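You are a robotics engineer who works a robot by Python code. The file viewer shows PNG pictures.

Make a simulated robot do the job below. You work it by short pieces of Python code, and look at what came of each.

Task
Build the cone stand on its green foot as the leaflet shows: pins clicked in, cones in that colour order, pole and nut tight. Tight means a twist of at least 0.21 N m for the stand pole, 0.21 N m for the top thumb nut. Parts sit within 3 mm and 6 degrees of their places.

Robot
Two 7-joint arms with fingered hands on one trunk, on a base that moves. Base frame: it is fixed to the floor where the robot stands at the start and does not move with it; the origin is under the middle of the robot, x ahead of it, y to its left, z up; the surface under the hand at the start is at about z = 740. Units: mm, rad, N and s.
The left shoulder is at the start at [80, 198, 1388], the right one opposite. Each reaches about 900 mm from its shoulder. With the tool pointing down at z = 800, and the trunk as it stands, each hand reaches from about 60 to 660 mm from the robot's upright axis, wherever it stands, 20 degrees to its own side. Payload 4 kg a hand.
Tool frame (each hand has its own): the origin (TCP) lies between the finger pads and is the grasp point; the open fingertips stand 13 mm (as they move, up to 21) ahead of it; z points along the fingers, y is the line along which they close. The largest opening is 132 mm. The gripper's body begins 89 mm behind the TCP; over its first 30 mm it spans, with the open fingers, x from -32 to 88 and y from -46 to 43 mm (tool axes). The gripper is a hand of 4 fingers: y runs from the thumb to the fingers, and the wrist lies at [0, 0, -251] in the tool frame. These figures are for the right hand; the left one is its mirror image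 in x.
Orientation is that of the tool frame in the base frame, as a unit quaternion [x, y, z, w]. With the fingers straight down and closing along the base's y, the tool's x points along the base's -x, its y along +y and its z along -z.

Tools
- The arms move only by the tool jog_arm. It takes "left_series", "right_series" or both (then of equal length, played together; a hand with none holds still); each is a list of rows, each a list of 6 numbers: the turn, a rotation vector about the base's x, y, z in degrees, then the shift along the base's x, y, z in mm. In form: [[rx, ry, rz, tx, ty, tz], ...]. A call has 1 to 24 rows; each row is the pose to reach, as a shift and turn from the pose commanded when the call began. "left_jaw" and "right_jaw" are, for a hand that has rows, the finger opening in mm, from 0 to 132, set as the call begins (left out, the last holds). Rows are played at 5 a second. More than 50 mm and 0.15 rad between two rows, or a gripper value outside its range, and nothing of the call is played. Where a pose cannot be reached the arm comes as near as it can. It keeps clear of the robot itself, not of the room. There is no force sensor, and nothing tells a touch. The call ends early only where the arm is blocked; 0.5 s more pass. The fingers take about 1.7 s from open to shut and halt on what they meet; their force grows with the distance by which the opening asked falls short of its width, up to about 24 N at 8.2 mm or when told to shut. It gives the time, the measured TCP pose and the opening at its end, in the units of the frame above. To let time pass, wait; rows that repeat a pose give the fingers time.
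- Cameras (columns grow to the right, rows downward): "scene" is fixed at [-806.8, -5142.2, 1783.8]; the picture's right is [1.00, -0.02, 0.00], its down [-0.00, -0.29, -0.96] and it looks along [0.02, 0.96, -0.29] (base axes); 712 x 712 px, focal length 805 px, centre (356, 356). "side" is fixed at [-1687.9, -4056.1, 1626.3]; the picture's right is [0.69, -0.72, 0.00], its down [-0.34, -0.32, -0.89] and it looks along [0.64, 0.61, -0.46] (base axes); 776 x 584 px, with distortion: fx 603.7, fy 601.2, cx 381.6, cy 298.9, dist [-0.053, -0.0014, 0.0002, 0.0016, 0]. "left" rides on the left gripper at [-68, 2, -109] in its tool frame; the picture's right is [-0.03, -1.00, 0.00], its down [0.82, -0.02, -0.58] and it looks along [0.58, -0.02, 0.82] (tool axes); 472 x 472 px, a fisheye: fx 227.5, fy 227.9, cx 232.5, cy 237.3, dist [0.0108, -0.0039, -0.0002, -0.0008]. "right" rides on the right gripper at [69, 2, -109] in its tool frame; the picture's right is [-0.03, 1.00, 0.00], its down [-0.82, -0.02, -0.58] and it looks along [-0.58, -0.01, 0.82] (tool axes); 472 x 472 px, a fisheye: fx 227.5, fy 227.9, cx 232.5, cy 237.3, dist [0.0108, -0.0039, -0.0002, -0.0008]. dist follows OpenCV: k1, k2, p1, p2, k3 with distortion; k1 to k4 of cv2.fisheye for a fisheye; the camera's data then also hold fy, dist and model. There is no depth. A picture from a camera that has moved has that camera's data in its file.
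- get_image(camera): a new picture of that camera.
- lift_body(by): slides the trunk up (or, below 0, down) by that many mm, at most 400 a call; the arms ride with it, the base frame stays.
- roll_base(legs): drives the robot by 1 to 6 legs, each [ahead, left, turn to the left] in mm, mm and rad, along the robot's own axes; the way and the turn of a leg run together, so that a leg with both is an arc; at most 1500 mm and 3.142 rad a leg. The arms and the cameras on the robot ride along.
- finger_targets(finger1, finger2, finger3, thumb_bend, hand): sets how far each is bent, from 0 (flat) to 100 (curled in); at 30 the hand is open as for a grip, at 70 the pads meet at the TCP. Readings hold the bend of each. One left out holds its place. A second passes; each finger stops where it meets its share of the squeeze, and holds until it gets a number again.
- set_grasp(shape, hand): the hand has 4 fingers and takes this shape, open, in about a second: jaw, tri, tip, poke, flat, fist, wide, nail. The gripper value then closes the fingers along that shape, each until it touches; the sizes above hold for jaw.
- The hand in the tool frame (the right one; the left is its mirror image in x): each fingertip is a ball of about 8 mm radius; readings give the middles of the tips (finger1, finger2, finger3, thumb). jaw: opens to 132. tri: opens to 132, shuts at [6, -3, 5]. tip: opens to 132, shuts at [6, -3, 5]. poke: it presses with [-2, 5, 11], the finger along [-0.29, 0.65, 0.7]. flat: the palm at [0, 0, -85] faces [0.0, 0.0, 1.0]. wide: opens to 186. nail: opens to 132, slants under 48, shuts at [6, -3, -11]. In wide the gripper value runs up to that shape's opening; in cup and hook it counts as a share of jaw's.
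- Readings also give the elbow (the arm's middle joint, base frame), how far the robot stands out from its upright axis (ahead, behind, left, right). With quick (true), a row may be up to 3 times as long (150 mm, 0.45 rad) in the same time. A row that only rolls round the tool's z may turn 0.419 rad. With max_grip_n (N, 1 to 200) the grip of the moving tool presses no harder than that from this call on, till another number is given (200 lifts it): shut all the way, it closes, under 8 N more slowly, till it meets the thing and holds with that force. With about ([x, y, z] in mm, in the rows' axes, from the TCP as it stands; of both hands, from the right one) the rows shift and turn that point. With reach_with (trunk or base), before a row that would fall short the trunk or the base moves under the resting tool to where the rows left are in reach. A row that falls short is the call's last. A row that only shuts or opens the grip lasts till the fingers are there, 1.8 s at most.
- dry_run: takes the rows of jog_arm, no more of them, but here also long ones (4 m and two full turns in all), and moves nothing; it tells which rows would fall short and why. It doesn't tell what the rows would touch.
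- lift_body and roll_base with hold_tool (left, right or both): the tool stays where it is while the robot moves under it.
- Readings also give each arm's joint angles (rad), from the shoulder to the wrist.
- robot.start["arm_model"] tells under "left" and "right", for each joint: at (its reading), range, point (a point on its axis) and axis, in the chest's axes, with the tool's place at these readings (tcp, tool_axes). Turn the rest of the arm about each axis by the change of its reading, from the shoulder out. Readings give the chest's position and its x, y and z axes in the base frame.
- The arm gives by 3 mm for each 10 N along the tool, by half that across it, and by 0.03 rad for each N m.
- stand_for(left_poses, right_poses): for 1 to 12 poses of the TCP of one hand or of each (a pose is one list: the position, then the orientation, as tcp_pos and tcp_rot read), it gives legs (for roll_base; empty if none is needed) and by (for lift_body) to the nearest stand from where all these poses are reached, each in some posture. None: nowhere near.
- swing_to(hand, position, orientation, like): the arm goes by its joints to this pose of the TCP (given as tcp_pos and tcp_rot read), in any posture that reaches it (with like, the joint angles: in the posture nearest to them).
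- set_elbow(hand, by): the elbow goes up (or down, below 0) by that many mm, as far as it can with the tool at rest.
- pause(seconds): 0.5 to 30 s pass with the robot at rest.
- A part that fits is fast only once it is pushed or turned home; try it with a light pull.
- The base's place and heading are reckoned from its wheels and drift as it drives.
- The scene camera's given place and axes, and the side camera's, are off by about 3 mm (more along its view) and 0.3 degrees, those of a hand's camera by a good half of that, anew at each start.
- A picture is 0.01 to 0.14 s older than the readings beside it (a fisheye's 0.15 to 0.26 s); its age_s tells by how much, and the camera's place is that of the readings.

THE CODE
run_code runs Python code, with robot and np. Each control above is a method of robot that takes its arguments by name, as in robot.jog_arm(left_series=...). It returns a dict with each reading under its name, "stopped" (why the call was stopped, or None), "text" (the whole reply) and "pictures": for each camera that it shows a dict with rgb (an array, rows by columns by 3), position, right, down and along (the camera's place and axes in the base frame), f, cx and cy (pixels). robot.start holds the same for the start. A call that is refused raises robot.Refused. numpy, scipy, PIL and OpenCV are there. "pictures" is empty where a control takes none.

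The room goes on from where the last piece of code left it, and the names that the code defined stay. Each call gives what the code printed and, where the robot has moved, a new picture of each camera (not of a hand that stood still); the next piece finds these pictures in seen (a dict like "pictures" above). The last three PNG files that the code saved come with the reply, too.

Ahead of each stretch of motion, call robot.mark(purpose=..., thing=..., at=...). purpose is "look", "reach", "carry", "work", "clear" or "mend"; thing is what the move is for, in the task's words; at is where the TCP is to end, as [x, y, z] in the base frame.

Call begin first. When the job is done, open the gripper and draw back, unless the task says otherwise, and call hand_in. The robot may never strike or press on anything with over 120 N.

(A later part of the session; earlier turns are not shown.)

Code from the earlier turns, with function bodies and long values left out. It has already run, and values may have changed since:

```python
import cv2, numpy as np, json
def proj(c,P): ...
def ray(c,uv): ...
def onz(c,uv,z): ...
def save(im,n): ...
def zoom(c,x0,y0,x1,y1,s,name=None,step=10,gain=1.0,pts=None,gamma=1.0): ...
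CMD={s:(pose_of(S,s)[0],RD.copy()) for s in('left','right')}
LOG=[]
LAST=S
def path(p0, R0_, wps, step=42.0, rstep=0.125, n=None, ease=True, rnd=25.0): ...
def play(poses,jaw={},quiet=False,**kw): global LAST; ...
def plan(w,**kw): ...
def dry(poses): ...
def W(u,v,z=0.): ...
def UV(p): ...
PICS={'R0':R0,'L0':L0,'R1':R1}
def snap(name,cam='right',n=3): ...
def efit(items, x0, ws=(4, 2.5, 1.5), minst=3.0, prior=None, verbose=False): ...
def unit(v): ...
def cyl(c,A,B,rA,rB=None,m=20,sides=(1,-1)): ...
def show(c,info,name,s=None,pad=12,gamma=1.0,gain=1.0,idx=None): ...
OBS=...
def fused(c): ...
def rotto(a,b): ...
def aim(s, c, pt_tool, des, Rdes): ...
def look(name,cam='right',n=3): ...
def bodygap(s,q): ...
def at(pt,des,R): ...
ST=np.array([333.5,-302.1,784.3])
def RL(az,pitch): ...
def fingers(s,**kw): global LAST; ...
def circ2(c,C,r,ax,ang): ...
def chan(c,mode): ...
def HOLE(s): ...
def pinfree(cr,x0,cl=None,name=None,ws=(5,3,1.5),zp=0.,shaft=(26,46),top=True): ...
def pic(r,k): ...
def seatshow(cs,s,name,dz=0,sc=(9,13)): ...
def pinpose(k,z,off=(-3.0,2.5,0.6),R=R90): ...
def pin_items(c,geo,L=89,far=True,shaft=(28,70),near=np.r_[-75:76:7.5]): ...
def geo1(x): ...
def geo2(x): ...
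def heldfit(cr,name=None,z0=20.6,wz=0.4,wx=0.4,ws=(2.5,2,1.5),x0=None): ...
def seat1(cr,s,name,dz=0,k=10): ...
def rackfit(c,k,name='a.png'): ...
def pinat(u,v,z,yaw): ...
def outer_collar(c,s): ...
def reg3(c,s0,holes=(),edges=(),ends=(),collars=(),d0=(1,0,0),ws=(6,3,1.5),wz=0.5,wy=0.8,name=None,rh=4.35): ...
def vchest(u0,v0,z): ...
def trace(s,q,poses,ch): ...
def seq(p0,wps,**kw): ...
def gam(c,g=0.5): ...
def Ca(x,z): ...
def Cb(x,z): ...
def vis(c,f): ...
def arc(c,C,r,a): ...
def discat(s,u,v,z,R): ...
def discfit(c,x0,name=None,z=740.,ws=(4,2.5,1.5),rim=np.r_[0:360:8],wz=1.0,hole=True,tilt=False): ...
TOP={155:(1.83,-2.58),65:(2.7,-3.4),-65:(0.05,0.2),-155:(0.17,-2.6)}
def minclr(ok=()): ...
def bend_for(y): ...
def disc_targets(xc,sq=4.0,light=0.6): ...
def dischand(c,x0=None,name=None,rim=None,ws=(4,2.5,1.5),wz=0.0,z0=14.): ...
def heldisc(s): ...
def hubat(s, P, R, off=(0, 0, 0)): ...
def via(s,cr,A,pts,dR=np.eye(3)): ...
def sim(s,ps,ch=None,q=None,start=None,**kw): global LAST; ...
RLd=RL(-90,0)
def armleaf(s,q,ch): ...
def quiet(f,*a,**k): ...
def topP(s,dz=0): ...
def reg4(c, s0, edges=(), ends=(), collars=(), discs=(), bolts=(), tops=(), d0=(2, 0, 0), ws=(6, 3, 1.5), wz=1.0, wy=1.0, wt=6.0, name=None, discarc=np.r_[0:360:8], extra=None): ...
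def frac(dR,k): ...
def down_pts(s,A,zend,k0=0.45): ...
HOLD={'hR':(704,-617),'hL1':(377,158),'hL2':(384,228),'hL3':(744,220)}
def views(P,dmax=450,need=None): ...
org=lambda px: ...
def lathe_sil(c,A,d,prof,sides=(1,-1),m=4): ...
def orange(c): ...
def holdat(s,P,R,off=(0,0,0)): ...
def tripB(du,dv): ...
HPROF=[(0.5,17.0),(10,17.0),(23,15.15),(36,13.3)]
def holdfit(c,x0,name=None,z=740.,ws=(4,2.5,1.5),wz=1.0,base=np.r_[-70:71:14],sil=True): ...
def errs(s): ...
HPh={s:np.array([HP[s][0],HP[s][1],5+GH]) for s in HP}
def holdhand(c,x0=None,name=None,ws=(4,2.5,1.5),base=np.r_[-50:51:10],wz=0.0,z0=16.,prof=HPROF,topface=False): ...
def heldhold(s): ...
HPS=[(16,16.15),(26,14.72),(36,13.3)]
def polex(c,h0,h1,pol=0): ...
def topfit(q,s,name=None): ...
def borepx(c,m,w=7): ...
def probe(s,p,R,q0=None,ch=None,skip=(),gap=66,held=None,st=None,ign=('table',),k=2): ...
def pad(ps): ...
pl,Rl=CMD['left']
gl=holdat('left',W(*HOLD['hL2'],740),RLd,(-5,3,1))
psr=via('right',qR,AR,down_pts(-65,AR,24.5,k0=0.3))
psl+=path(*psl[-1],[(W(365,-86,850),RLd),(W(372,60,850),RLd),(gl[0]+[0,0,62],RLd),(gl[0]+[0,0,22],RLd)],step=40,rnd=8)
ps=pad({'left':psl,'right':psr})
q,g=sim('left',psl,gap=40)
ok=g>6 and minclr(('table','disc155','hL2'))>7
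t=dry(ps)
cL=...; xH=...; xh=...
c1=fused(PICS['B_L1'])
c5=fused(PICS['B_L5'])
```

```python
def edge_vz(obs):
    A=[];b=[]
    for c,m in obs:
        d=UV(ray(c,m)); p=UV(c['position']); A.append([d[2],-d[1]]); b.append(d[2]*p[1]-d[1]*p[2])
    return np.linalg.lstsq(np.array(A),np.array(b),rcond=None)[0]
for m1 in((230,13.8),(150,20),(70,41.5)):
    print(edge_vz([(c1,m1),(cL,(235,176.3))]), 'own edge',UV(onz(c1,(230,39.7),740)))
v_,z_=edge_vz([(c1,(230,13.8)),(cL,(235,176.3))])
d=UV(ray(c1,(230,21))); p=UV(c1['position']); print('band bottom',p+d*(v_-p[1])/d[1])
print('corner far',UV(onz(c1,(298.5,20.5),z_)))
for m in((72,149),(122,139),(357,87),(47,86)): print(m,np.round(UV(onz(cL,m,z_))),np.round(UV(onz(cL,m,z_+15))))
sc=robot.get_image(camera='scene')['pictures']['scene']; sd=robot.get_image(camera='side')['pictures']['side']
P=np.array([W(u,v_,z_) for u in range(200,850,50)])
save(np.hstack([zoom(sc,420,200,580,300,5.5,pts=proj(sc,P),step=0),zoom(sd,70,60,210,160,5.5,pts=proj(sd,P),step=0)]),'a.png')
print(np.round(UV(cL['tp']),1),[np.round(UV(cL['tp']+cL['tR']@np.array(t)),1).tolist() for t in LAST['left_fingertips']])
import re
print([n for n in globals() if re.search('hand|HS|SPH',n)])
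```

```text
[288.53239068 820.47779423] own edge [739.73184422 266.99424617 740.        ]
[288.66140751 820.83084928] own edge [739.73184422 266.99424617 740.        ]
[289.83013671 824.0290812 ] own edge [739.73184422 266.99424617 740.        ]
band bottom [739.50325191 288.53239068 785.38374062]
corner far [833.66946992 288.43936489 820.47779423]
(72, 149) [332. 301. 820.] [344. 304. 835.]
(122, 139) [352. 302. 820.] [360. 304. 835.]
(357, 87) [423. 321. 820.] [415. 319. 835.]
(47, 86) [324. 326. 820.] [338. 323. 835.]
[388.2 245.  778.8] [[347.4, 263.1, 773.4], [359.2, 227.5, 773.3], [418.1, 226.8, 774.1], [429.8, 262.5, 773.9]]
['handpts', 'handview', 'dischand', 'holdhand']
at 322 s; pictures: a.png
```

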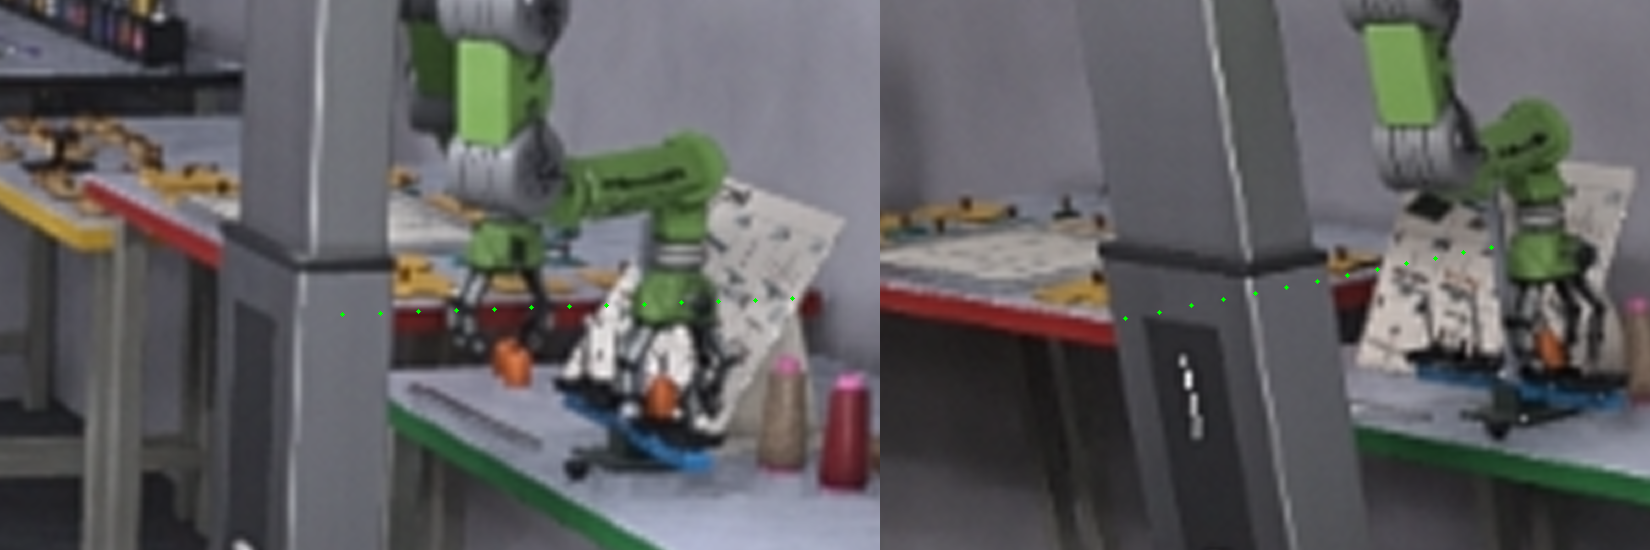

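```python
robot.mark(purpose='clear',thing='orange holder on the inner right pin',at=CMD['right'][0].tolist())
fingers('right',finger2=57,finger3=57)
cR=fused(snap('B_R10','right',3))
qR=reg4(cR,-65,edges=((-112,-100,1),(-112,-100,-1)),discs=(-155,),bolts=((1,1),(-1,1)),d0=(0,0,0))
def holdon(q,s,name=None,z0=26.3,base=np.r_[-60:61:10],prof=HPROF):
    def geo(x): return HOLE(s)+W(*x[:3]),unit(W(x[3],x[4],57.3))
    it=[(q,lambda x:lathe_sil(q,*geo(x),prof,m=5),(1,0,-1),-1),(q,lambda x:circ2(q,geo(x)[0],17,geo(x)[1],base),(1,0,-1),-1),
        (q,lambda x:circ2(q,geo(x)[0]+40*geo(x)[1],11.5,geo(x)[1],np.r_[110:150:8,212:251:8]),(1,0,-1),-1)]
    x,i=efit(it,[0,0,z0,0,0],ws=(6,3,1.5),prior=lambda x:[1.5*(x[0]-x[3]*.45),1.5*(x[1]-x[4]*.45),.3*x[3],.3*x[4]]); print('holder on',s,np.round(x,2).tolist(),round(i['rms'],2),i['n'])
    if name: show(q,i,name,s=9)
    return x
holdon(qR,-65,'a.png'); m=topfit(qR,-155); o=UV(onz(qR,m,ST[2]+95.4)-HOLE(-155)); print('top -155',o); TOP[-155]=(round(o[0],2),round(o[1],2))
OBS['h-65']=(333.5,-367,808,851,17)
cL=fused(snap('h2_L2','left',3)); xh=holdfit(cL,xh,base=np.r_[-50:51:10],z=740.5,wz=8)
gl=aim('left',cL,HPh['left']+[0.3,0,0.3],W(*xh),RLd); print(UV(gl[0]-CMD['left'][0]))
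robot.mark(purpose='reach',thing='second orange holder',at=gl[0].tolist())
r=play(plan({'left':[gl]},step=12))
cL=look('h2_L3','left'); xh2=holdfit(cL,xh,'b.png',base=np.r_[-50:51:10],z=740.5,wz=8)
print('in tool',np.round(cL['tR'].T@(W(*xh2)-cL['tp']),2),HPh['left']); A,d,xHL=holdhand(cL,prof=HPS)
```

```text
t 324.1 tips [[18.8, 41.3, 6.3], [-17.6, 31.3, 5.6], [-17.6, -31.7, 5.1], [19.6, -40.8, 5.6]] [50.0, 56.0, 56.0, 50.0] None
reg right [0.07, -0.73, 0.29, 0.38, 0.06, 0.22] rms 0.29 [8, 40, 24]
holder on -65 [0.5, -0.72, 27.38, 0.76, -2.32] 0.21 [30, 13, 10]
top -155 [-1.35831835e-02  6.01886509e-01  9.54000000e+01]
holder [389.84 223.26 740.55] 0.44 [18, 30, 11]
[  0.48343765  -1.90736521 -21.83314154]
t 325.3 stopped None {}
left p [341.  307.7 756.4] err [ 6.7 -0.9 -0.8] rot err deg [ 0.16 -0.41  0.03] gap 66.2 q [0.948, 0.26, 0.133, 0.927, 2.681, 1.567, -1.407] elbow [217.6, 46.5, 1119.6]
chest [108.4, -287.1, 1423.3] base [112.0, -289.1, 0.17]
holder [390.39 223.43 740.84] 0.54 [18, 30, 11]
in tool [19.44 -0.75 15.71] [19.6 -0.8 16. ]
holder in tool [19.0, -0.55, 15.93, 1.1, -0.55] rms 0.26 [18, 20, 11, 11]
at 326 s; pictures: scene, left, side, a.png, b.png
```

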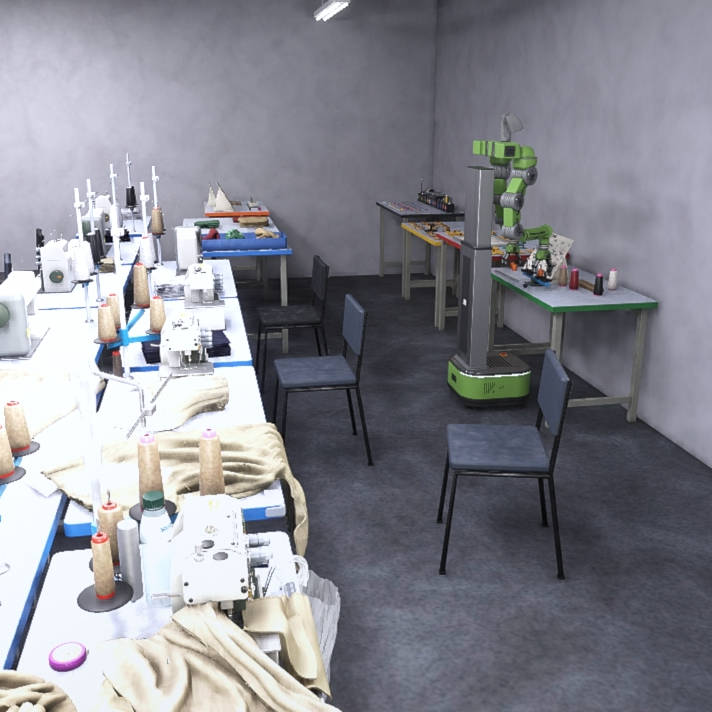

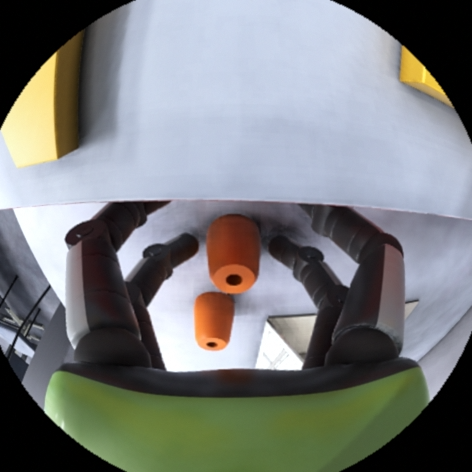

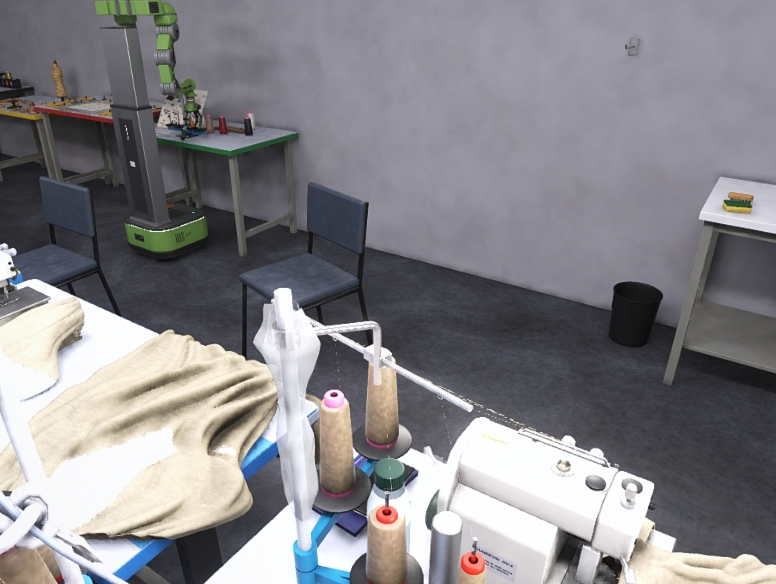

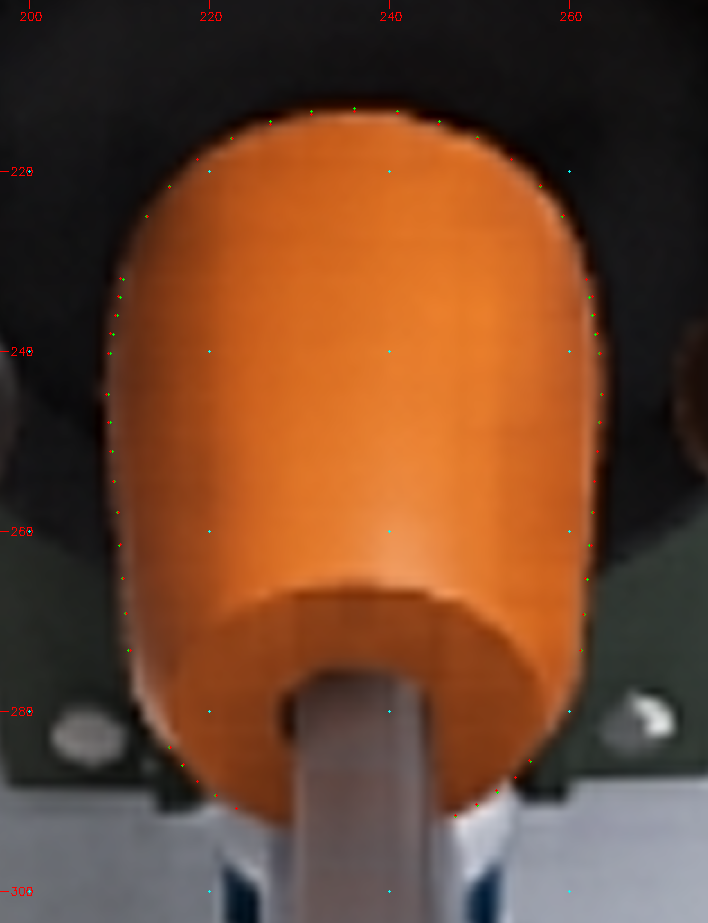

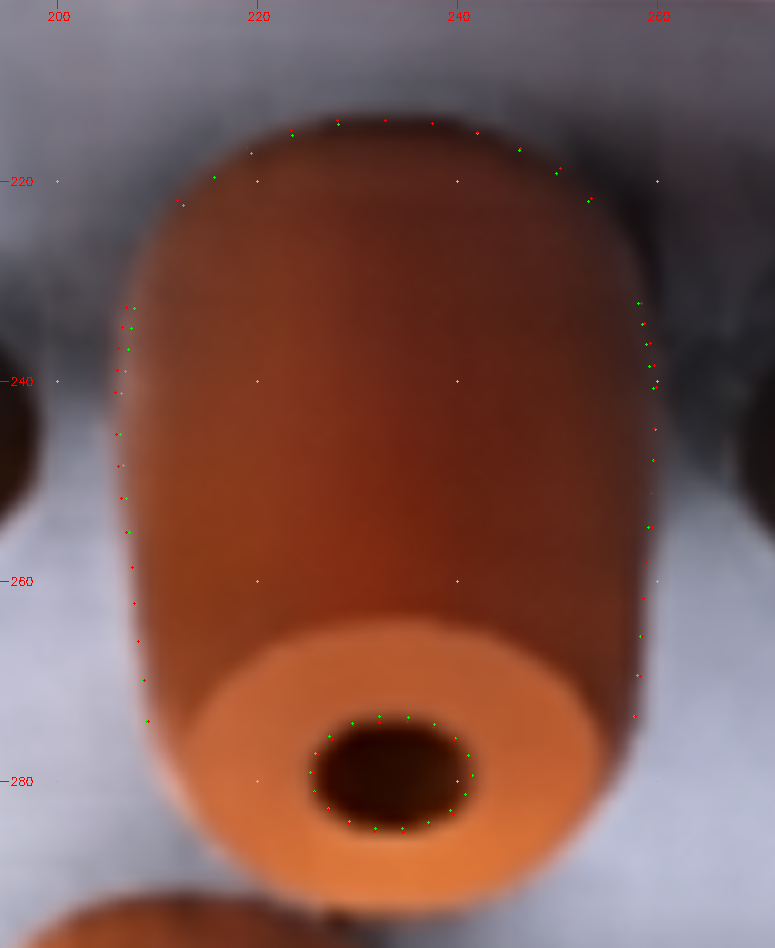

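```python
fingers('left',finger2=62.5,finger3=62.5)
cL=fused(snap('h2_L4','left',3)); A,d,xHL=holdhand(cL,prof=HPS)
del OBS['hL2']
pl,Rl=CMD['left']; pr,Rr=CMD['right']
gl=at(xHL[:3],topP(-155,13),RLd); gl=(gl[0]+W(-5,1.5,0),RLd)
psl=path(*CMD['left'],[(pl+W(-2,-2,62),Rl),(W(372,130,865),RLd),(W(405,-60,915),RLd),(W(422,-260,922),RLd),(W(415,-370,925),RLd),(gl[0]+W(12,0,14),RLd),gl],step=42)
psr=path(*CMD['right'],[(pr+[0,0,90],Rr),(W(380,-520,925),Rr),(W(470,-690,925),Rr)],step=40)
ps=pad({'left':psl,'right':psr})
q,g=sim('left',psl,gap=50,held=heldhold('left')); ok=g>6 and minclr(('table','held/p-155'))>8
q,g=sim('right',psr,gap=50,skip=('h-65','p-65','disc-65')); ok&=g>6 and minclr(('table',))>8
print(np.round([UV(p) for p,R in psl]).tolist())
t=dry(ps); print(t[:30],ok)
```

```text
t 327.0 tips [[-18.1, 40.8, 5.2], [18.0, 22.0, 6.2], [18.2, -21.7, 6.7], [-17.5, -41.6, 5.1]] [50.0, 61.0, 61.0, 50.0] None
holder in tool [19.0, -0.65, 16.48, 0.93, 0.09] rms 0.27 [18, 20, 11, 11]
left body gap [123, 106, 85, 67, 52, 45, 39, 34, 29, 24, 20, 33, 49, 63, 75, 84, 91, 98, 103, 106, 107]
rows 21 clear: [('hand/pole', 0, 16), ('held/table', 3, 0), ('held/p-155', 8, 20), ('hand/table', 11, 0), ('hand/p-155', 24, 20), ('held/hL1', 33, 2)]
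qmin [-1.05 -0.49  0.19  1.    2.18  1.68 -1.55  0.01] qmax [0.96 0.21 0.57 1.8  2.63 2.46 0.16 0.02] end [-1.05 -0.03  0.34  1.56  2.25  2.38  0.16  0.01]
right body gap [75, 76, 69, 50, 28, 4, -3, 9, 24, 38, 56, 65]
rows 12 clear: [('hand/pole', 21, 0), ('hand/disc-155', 23, 0), ('hand/p-155', 26, 3), ('hand/footblock', 49, 0), ('arm/pole', 50, 0), ('hand/black', 51, 10)]
qmin [-0.53 -0.76  0.51  1.21  2.3   1.97 -1.34  0.01] qmax [ 0.52 -0.25  0.89  1.82  2.5   2.31 -0.12  0.02] end [ 0.52 -0.25  0.84  1.21  2.33  2.27 -1.34  0.01]
[[382.0, 245.0, 779.0], [380.0, 236.0, 818.0], [378.0, 201.0, 836.0], [375.0, 164.0, 851.0], [374.0, 127.0, 865.0], [379.0, 88.0, 876.0], [386.0, 50.0, 886.0], [393.0, 12.0, 896.0], [399.0, -27.0, 906.0], [405.0, -66.0, 914.0], [409.0, -106.0, 917.0], [412.0, -146.0, 918.0], [416.0, -186.0, 919.0], [419.0, -226.0, 921.0], [421.0, -266.0, 922.0], [419.0, -306.0, 923.0], [416.0, -346.0, 924.0], [400.0, -382.0, 925.0], [370.0, -408.0, 924.0], [338.0, -433.0, 920.0], [325.0, -436.0, 909.0]]
every row is in reach
left fin False
at 327 s; pictures: scene, side
```

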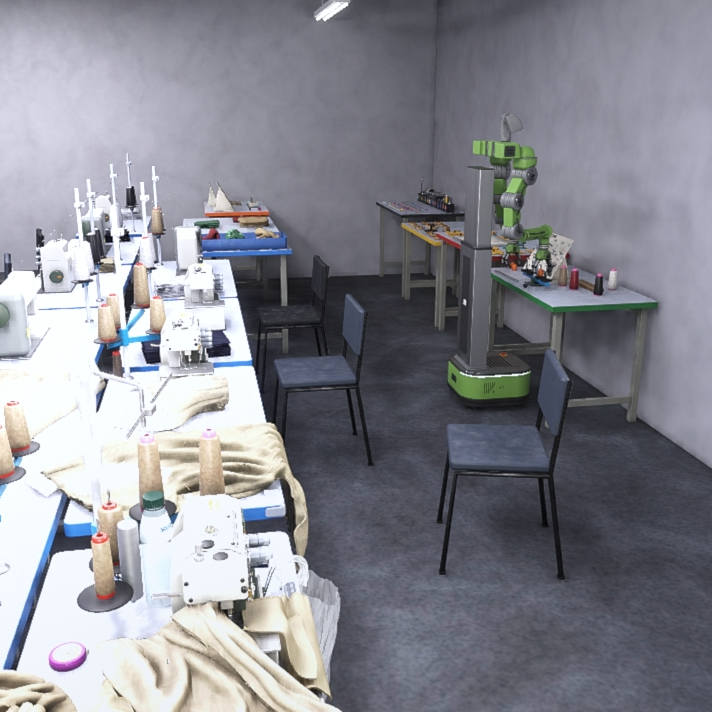

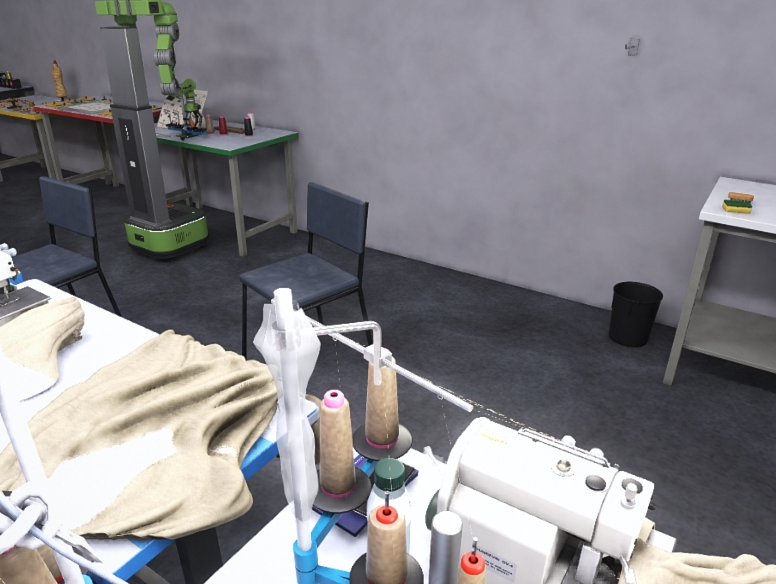

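```python
psl=path(*CMD['left'],[(pl+W(-2,-2,62),Rl),(W(372,130,865),RLd),(W(410,-60,915),RLd),(W(443,-230,930),RLd),(W(443,-375,930),RLd),(W(385,-440,925),RLd),(gl[0]+W(10,0,12),RLd),gl],step=42,rnd=20)
psr=path(*CMD['right'],[(pr+[0,0,90],Rr),(W(425,-440,918),Rr),(W(500,-690,918),Rr)],step=40)
ps=pad({'left':psl,'right':psr})
q,g=sim('left',psl,gap=50,held=heldhold('left')); ok=g>6 and minclr(('table','held/p-155'))>12
q,g=sim('right',psr,gap=50,skip=('h-65','p-65','disc-65')); ok&=g>6 and minclr(('table',))>8
print([round(np.linalg.norm(a[0]-b[0])) for a,b in zip(ps['left'],ps['right'])])
t=dry(ps); print(t[:30],ok)
RLm155=dict(edges=((-176,-196,1),),)
if ok and t.startswith('every row'):
    robot.mark(purpose='carry',thing='second orange holder to the outer right pin',at=gl[0].tolist())
    r=play(ps)
    cL=look('h2_L5','left'); cR=fused(snap('park_R1','right',3))
    save(zoom(cL,130,20,340,330,4,step=20,gamma=.7),'a.png')
```

```text
left body gap [123, 106, 85, 67, 52, 46, 41, 36, 31, 27, 24, 34, 47, 60, 72, 81, 89, 95, 100, 104, 106, 107]
rows 22 clear: [('held/table', 3, 0), ('held/p-155', 8, 21), ('hand/table', 11, 0), ('hand/p-155', 24, 21), ('hand/pole', 24, 15), ('held/hL1', 33, 2)]
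qmin [-1.05 -0.47  0.19  1.    2.16  1.68 -1.55  0.01] qmax [0.96 0.21 0.57 1.77 2.63 2.49 0.16 0.02] end [-1.05 -0.03  0.34  1.56  2.25  2.38  0.16  0.01]
right body gap [75, 76, 70, 56, 44, 28, 16, 24, 36, 48, 62, 78, 86]
rows 13 clear: [('hand/pole', 21, 0), ('hand/disc-155', 23, 0), ('hand/p-155', 31, 3), ('hand/black', 37, 10), ('hand/red', 37, 7), ('hand/tan', 45, 4)]
qmin [-0.53 -0.7   0.51  1.13  2.31  1.97 -1.27  0.  ] qmax [ 0.48 -0.13  0.83  1.79  2.5   2.31 -0.12  0.02] end [ 0.48 -0.13  0.77  1.13  2.36  2.22 -1.27  0.  ]
[634, 627, 600, 579, 561, 552, 549, 546, 544, 542, 538, 535, 512, 472, 432, 392, 352, 315, 292, 280, 300, 309]
every row is in reach
left fin True
t 332.7 stopped None {}
left p [ 401.5 -375.2  907.9] err [ 5.6 -2.3 -1.3] rot err deg [-0.07 -0.09  0.14] gap 66.3 q [-1.045, -0.04, 0.361, 1.541, 2.255, 2.361, 0.166] elbow [204.6, -141.9, 1105.6]
right p [ 616.3 -592.1  919.5] err [4.1 0.6 1.5] rot err deg [ 0.04 -0.2  -0.02] gap 67.6 q [0.482, -0.129, 0.761, 1.154, 2.353, 2.236, -1.279] elbow [321.5, -501.4, 1141.1]
chest [111.2, -288.8, 1422.7] base [112.0, -289.1, 0.17]
at 333 s; pictures: scene, right, left, side, a.png
```

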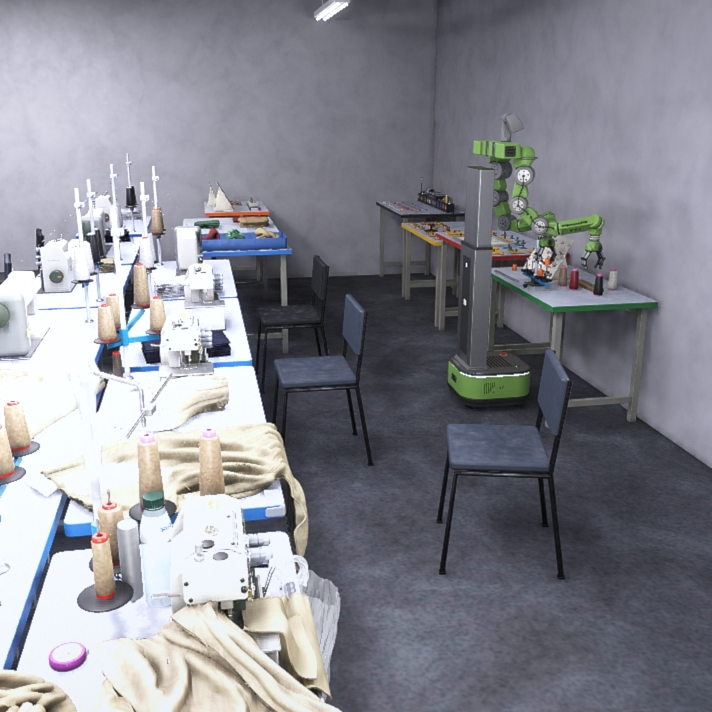

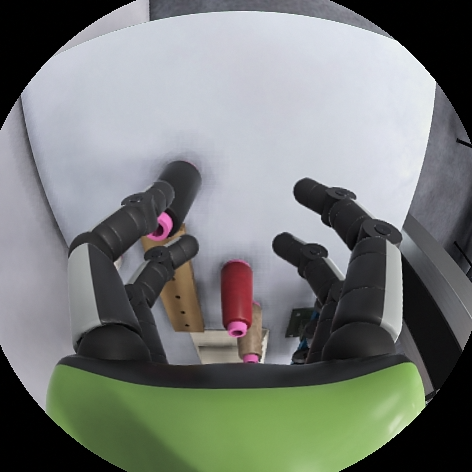

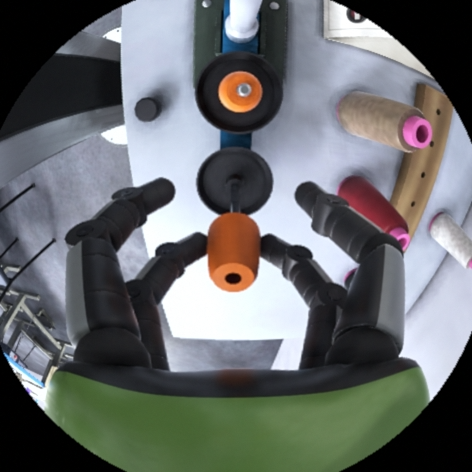

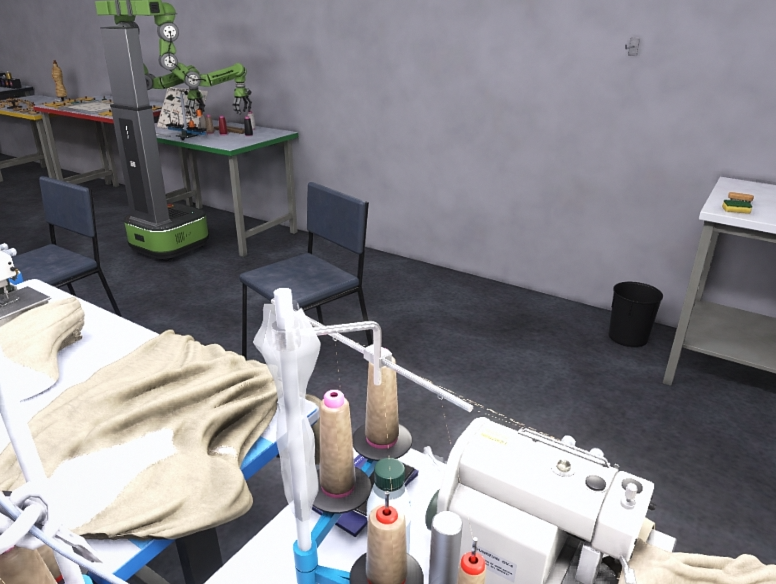

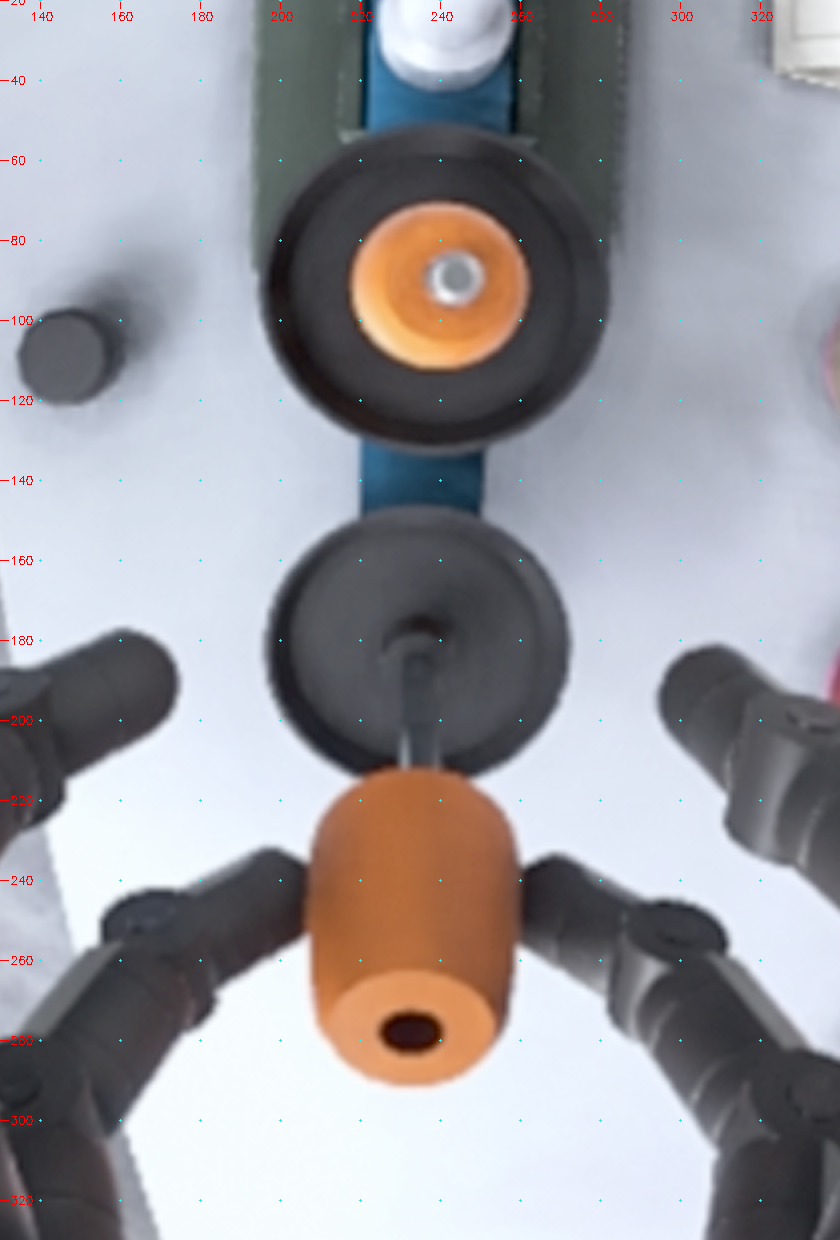

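```python
RLm=dict(edges=((-114,-102,1),(-114,-102,-1)),discs=(-155,-65),discarc=np.r_[-140:141:7])
def measL(c,s,kw,name=None,d0=(0,0,0)):
    global xHL
    q=reg4(c,s,d0=d0,name=name,**kw); A,d,xHL=holdhand(q,xHL,prof=HPS)
    print('offset to top',np.round(UV(A-topP(s)),2),'tilt',np.round(np.degrees(UV(d)[:2]),2)); return q,A,d
qL,AL,dL=measL(cL,-155,RLm,'a.png')
m=topfit(qL,-65,'b.png'); o=UV(onz(qL,m,ST[2]+95.4)-HOLE(-65)); print('top -65',o)
def pinsil(q,s,h0,h1,name=None):
    f=lambda x:cyl(q,HOLE(s)+W(x[0]*h0/95,TOP[s][1]*h0/95,h0),HOLE(s)+W(x[0]*h1/95,TOP[s][1]*h1/95,h1),4.0,m=8)
    x,i=efit([(gam(q,.6),f,None,0)],[TOP[s][0]],ws=(2,1.5),minst=1.5); print('pin top u',np.round(x,2),i['n'],round(i['rms'],2))
    if name: show(gam(q,.6),i,name,s=14)
    return x[0]
pinsil(qL,-155,35,70,'c.png')
```

```text
reg left [2.71, -1.76, -0.73, 0.35, -0.03, -0.01] rms 0.39 [3, 35, 25]
holder in tool [18.44, -1.06, 17.11, 2.04, 0.86] rms 0.28 [18, 20, 11, 11]
offset to top [-1.56 -0.57 12.79] tilt [-0.96 -1.92]
top -65 [ 0.96326802  0.84040198 95.4       ]
pin top u [-0.12] [13] 0.43
at 333 s; pictures: a.png, b.png, c.png
```

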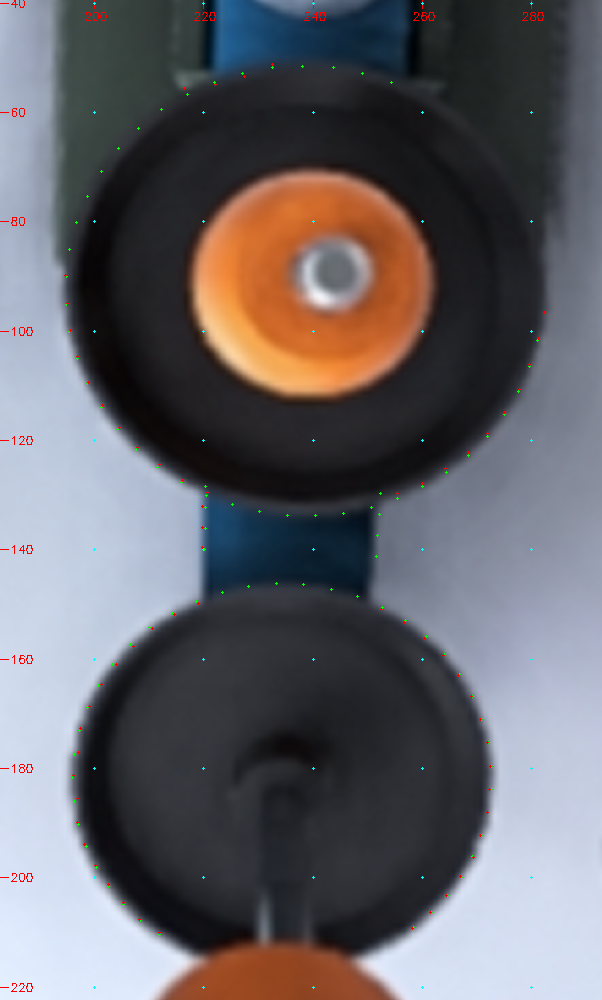

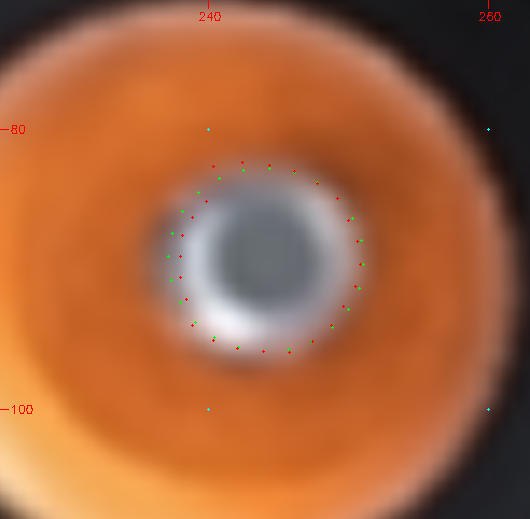

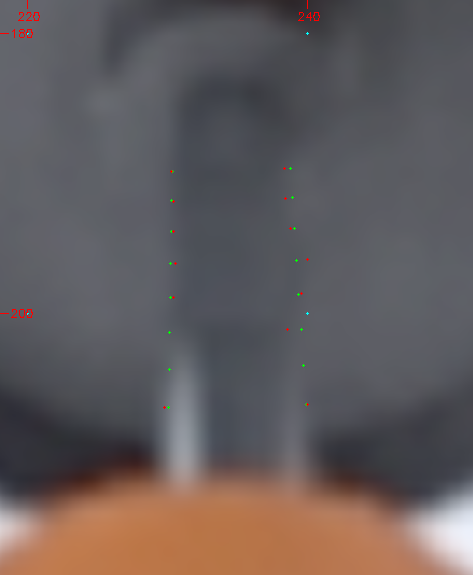

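```python
TOP[-65]=(0.96,0.84)
r=play({'left':via('left',qL,AL,[topP(-155,z) for z in(8,3.5,-1.5,-6)],frac(rotto(dL,[0,0,1]),0.6))})
z_before=xHL[2]
cL=look('h2_L6','left'); qL,AL,dL=measL(cL,-155,RLm,d0=(2.7,-1.7,0))
if (AL-topP(-155))[2]<-3.5 and abs(xHL[2]-z_before)<1.5:
    psl=via('left',qL,AL,down_pts(-155,AL,25.0,k0=0.3))
    q,g=sim('left',psl,gap=50,skip=('p-155',))
    if g>6 and minclr(('table','disc-155'))>5:
        r=play({'left':psl})
        cL=look('h2_L7','left'); save(zoom(cL,130,20,340,330,3,step=20,gamma=.7),'a.png')
```

```text
t 334.4 stopped None {}
left p [ 403.7 -372.6  889.4] err [ 6.3 -0.9 -0.6] rot err deg [ 0.08 -0.14 -0.02] gap 66.3 q [-1.026, -0.031, 0.309, 1.536, 2.344, 2.258, 0.222] elbow [199.9, -135.2, 1103.8]
chest [111.2, -288.9, 1422.7] base [112.0, -289.1, 0.17]
reg left [3.56, -1.07, -1.0, 0.51, 0.0, -0.01] rms 0.33 [3, 35, 26]
holder in tool [18.53, -1.09, 17.11, 1.0, 0.89] rms 0.27 [18, 20, 11, 11]
offset to top [-0.65  1.06 -5.36] tilt [-0.49  0.16]
left body gap [107, 106, 106, 107, 107, 107]
rows 6 clear: [('hand/disc-155', 8, 5), ('hand/disc-65', 17, 5), ('arm/pole', 26, 5), ('hand/pole', 31, 0), ('hand/h-65', 33, 2), ('hand/p-65', 39, 5)]
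qmin [-1.03 -0.03  0.17  1.42  2.37  1.96  0.25  0.  ] qmax [-1.03  0.02  0.29  1.53  2.52  2.22  0.39  0.01] end [-1.03  0.02  0.17  1.42  2.52  1.96  0.39  0.  ]
t 336.4 stopped None {}
left p [ 406.2 -374.1  826.7] err [ 7.8 -0.9  1.7] rot err deg [-0.01 -0.07 -0.02] gap 66.3 q [-1.026, 0.037, 0.173, 1.414, 2.513, 1.965, 0.389] elbow [203.9, -139.9, 1098.7]
chest [111.0, -288.7, 1422.8] base [112.0, -289.1, 0.17]
at 337 s; pictures: scene, left, side, a.png
```

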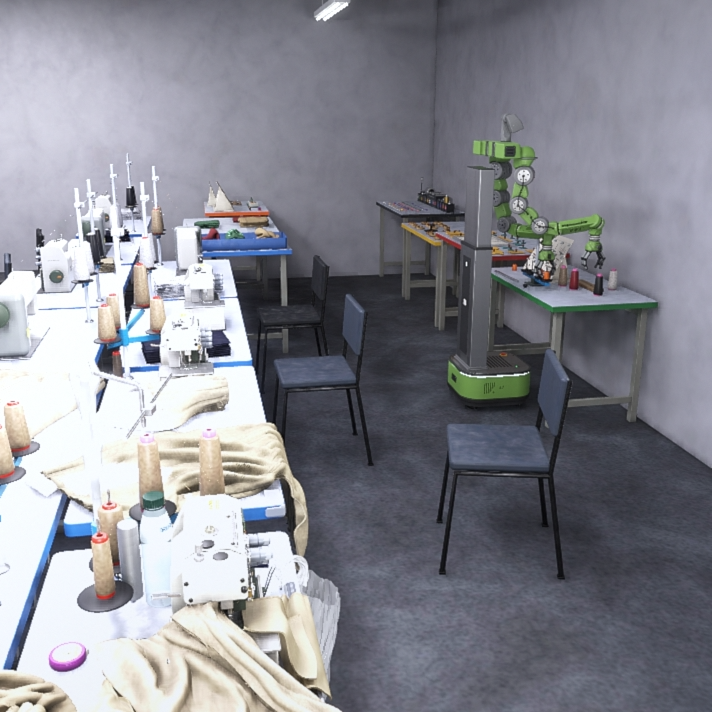

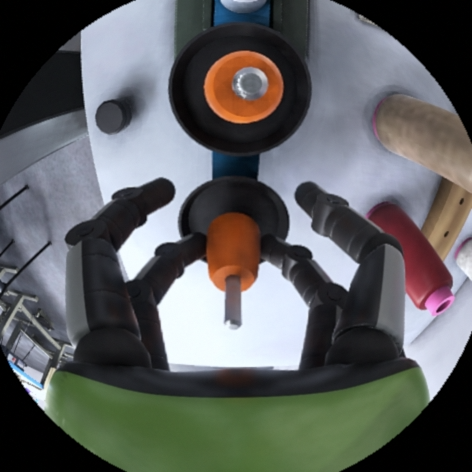

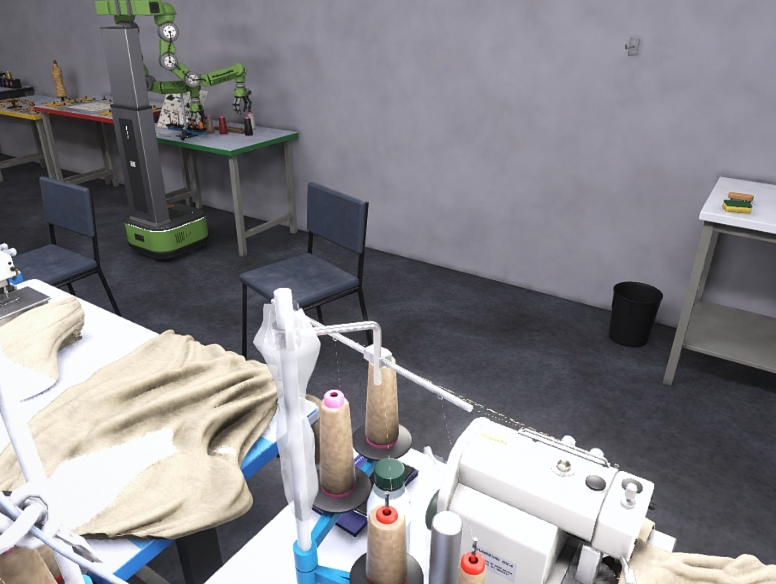

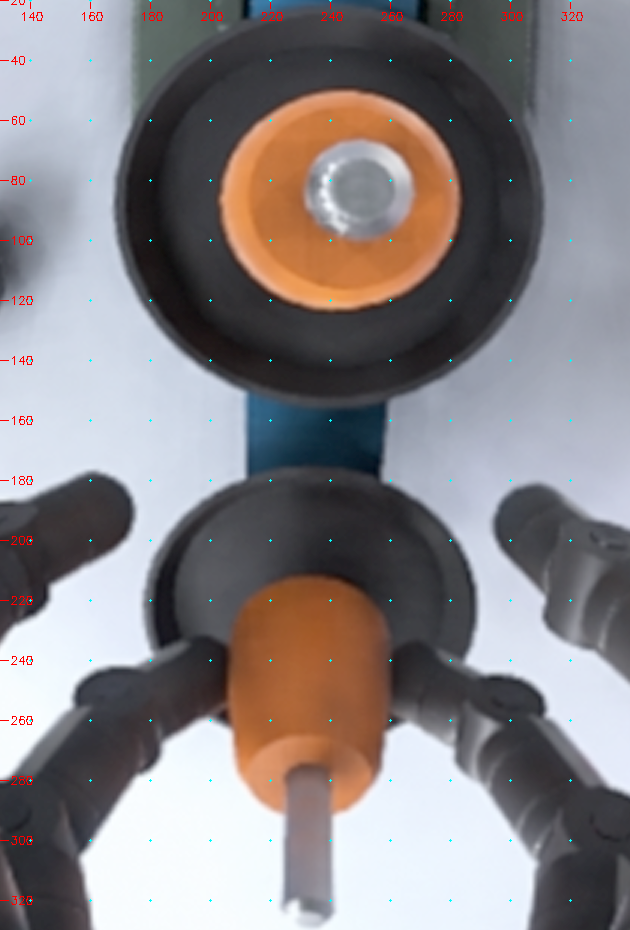

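```python
robot.mark(purpose='clear',thing='orange holder on the outer right pin',at=CMD['left'][0].tolist())
fingers('left',finger2=57.5,finger3=57.5)
cL=fused(snap('h2_L8','left',3))
qL=reg4(cL,-155,edges=((-114,-102,1),(-114,-102,-1)),discs=(-155,-65),discarc=np.r_[-100:101:7],d0=(3,-1,0))
holdon(qL,-155,'a.png'); m=topfit(qL,-65); print('top -65',UV(onz(qL,m,ST[2]+95.4)-HOLE(-65)))
OBS['h-155']=(333,-457,808,851,17)
pl,Rl=CMD['left']; R1=RL(-76,0)
gl=holdat('left',W(*HOLD['hL1'],740),R1,(-4,0,1))
psl=path(*CMD['left'],[(pl+[0,0,82],Rl),(W(385,-440,918),RLd),(W(443,-375,925),RLd),(W(443,-230,925),RLd),(W(405,-60,900),RLd),(W(372,110,850),R1),(gl[0]+[0,0,66],R1),(gl[0]+[0,0,22],R1)],step=42,rnd=20)
q,g=sim('left',psl,gap=45,skip=('h-155','disc-155')); ok=g>6 and minclr(('table','hL1','p-155'))>12
print(np.round([UV(p) for p,R in psl]).tolist())
t=dry({'left':psl}); print(t[:30],ok)
if ok and t.startswith('every row'):
    robot.mark(purpose='reach',thing='third orange holder',at=gl[0].tolist())
    r=play({'left':psl})
    cL=look('h1_L1','left')
    p=UV(onz(cL,borepx(cL,proj(cL,W(*HOLD['hL1'],780)),10),780)); xh=holdfit(cL,p,'b.png',base=np.r_[-50:51:10],z=740.5,wz=8)
```

```text
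t 337.8 tips [[-18.1, 40.8, 5.2], [17.8, 29.8, 5.2], [17.7, -30.0, 6.0], [-17.5, -41.6, 5.1]] [50.0, 57.0, 56.0, 50.0] None
reg left [3.51, -2.04, 0.89, 0.51, -0.3, -0.03] rms 0.49 [3, 24, 12]
holder on -155 [-0.2, 1.21, 27.83, 0.07, 3.04] 0.31 [30, 13, 10]
top -65 [ 0.74444806  1.23903606 95.4       ]
left body gap [107, 107, 105, 102, 97, 92, 84, 76, 65, 52, 38, 24, 22, 28, 33, 38, 43, 51, 62, 76, 80]
rows 21 clear: [('hand/hL1', 0, 20), ('hand/p-155', 12, 0), ('hand/disc-65', 21, 0), ('hand/pole', 24, 6), ('hand/table', 26, 20), ('hand/h-65', 32, 0)]
qmin [-1.03 -0.49  0.22  1.25  2.19  1.76 -1.26  0.01] qmax [0.89 0.04 0.57 1.76 2.6  2.45 0.34 0.02] end [ 0.89 -0.07  0.28  1.25  2.6   1.76 -1.18  0.01]
[[328.0, -437.0, 848.0], [328.0, -437.0, 889.0], [356.0, -438.0, 913.0], [394.0, -429.0, 919.0], [422.0, -398.0, 922.0], [442.0, -363.0, 925.0], [443.0, -322.0, 925.0], [443.0, -281.0, 925.0], [443.0, -240.0, 925.0], [436.0, -199.0, 920.0], [427.0, -159.0, 915.0], [418.0, -119.0, 909.0], [409.0, -80.0, 903.0], [401.0, -40.0, 894.0], [394.0, -1.0, 883.0], [386.0, 38.0, 871.0], [378.0, 77.0, 860.0], [372.0, 115.0, 847.0], [367.0, 153.0, 831.0], [364.0, 171.0, 798.0], [364.0, 171.0, 779.0]]
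every row is in reach
left fin True
t 343.0 stopped None {}
left p [334.4 231.3 777.2] err [ 5.3 -0.6 -1.8] rot err deg [-0.12 -0.19  0.08] gap 66.3 q [0.876, -0.059, 0.255, 1.278, 2.597, 1.77, -1.178] elbow [183.3, -28.7, 1093.4]
chest [110.5, -286.9, 1420.7] base [112.0, -289.1, 0.17]
holder [375.43 151.33 740.53] 0.33 [18, 30, 11]
at 344 s; pictures: scene, left, side, a.png, b.png
```

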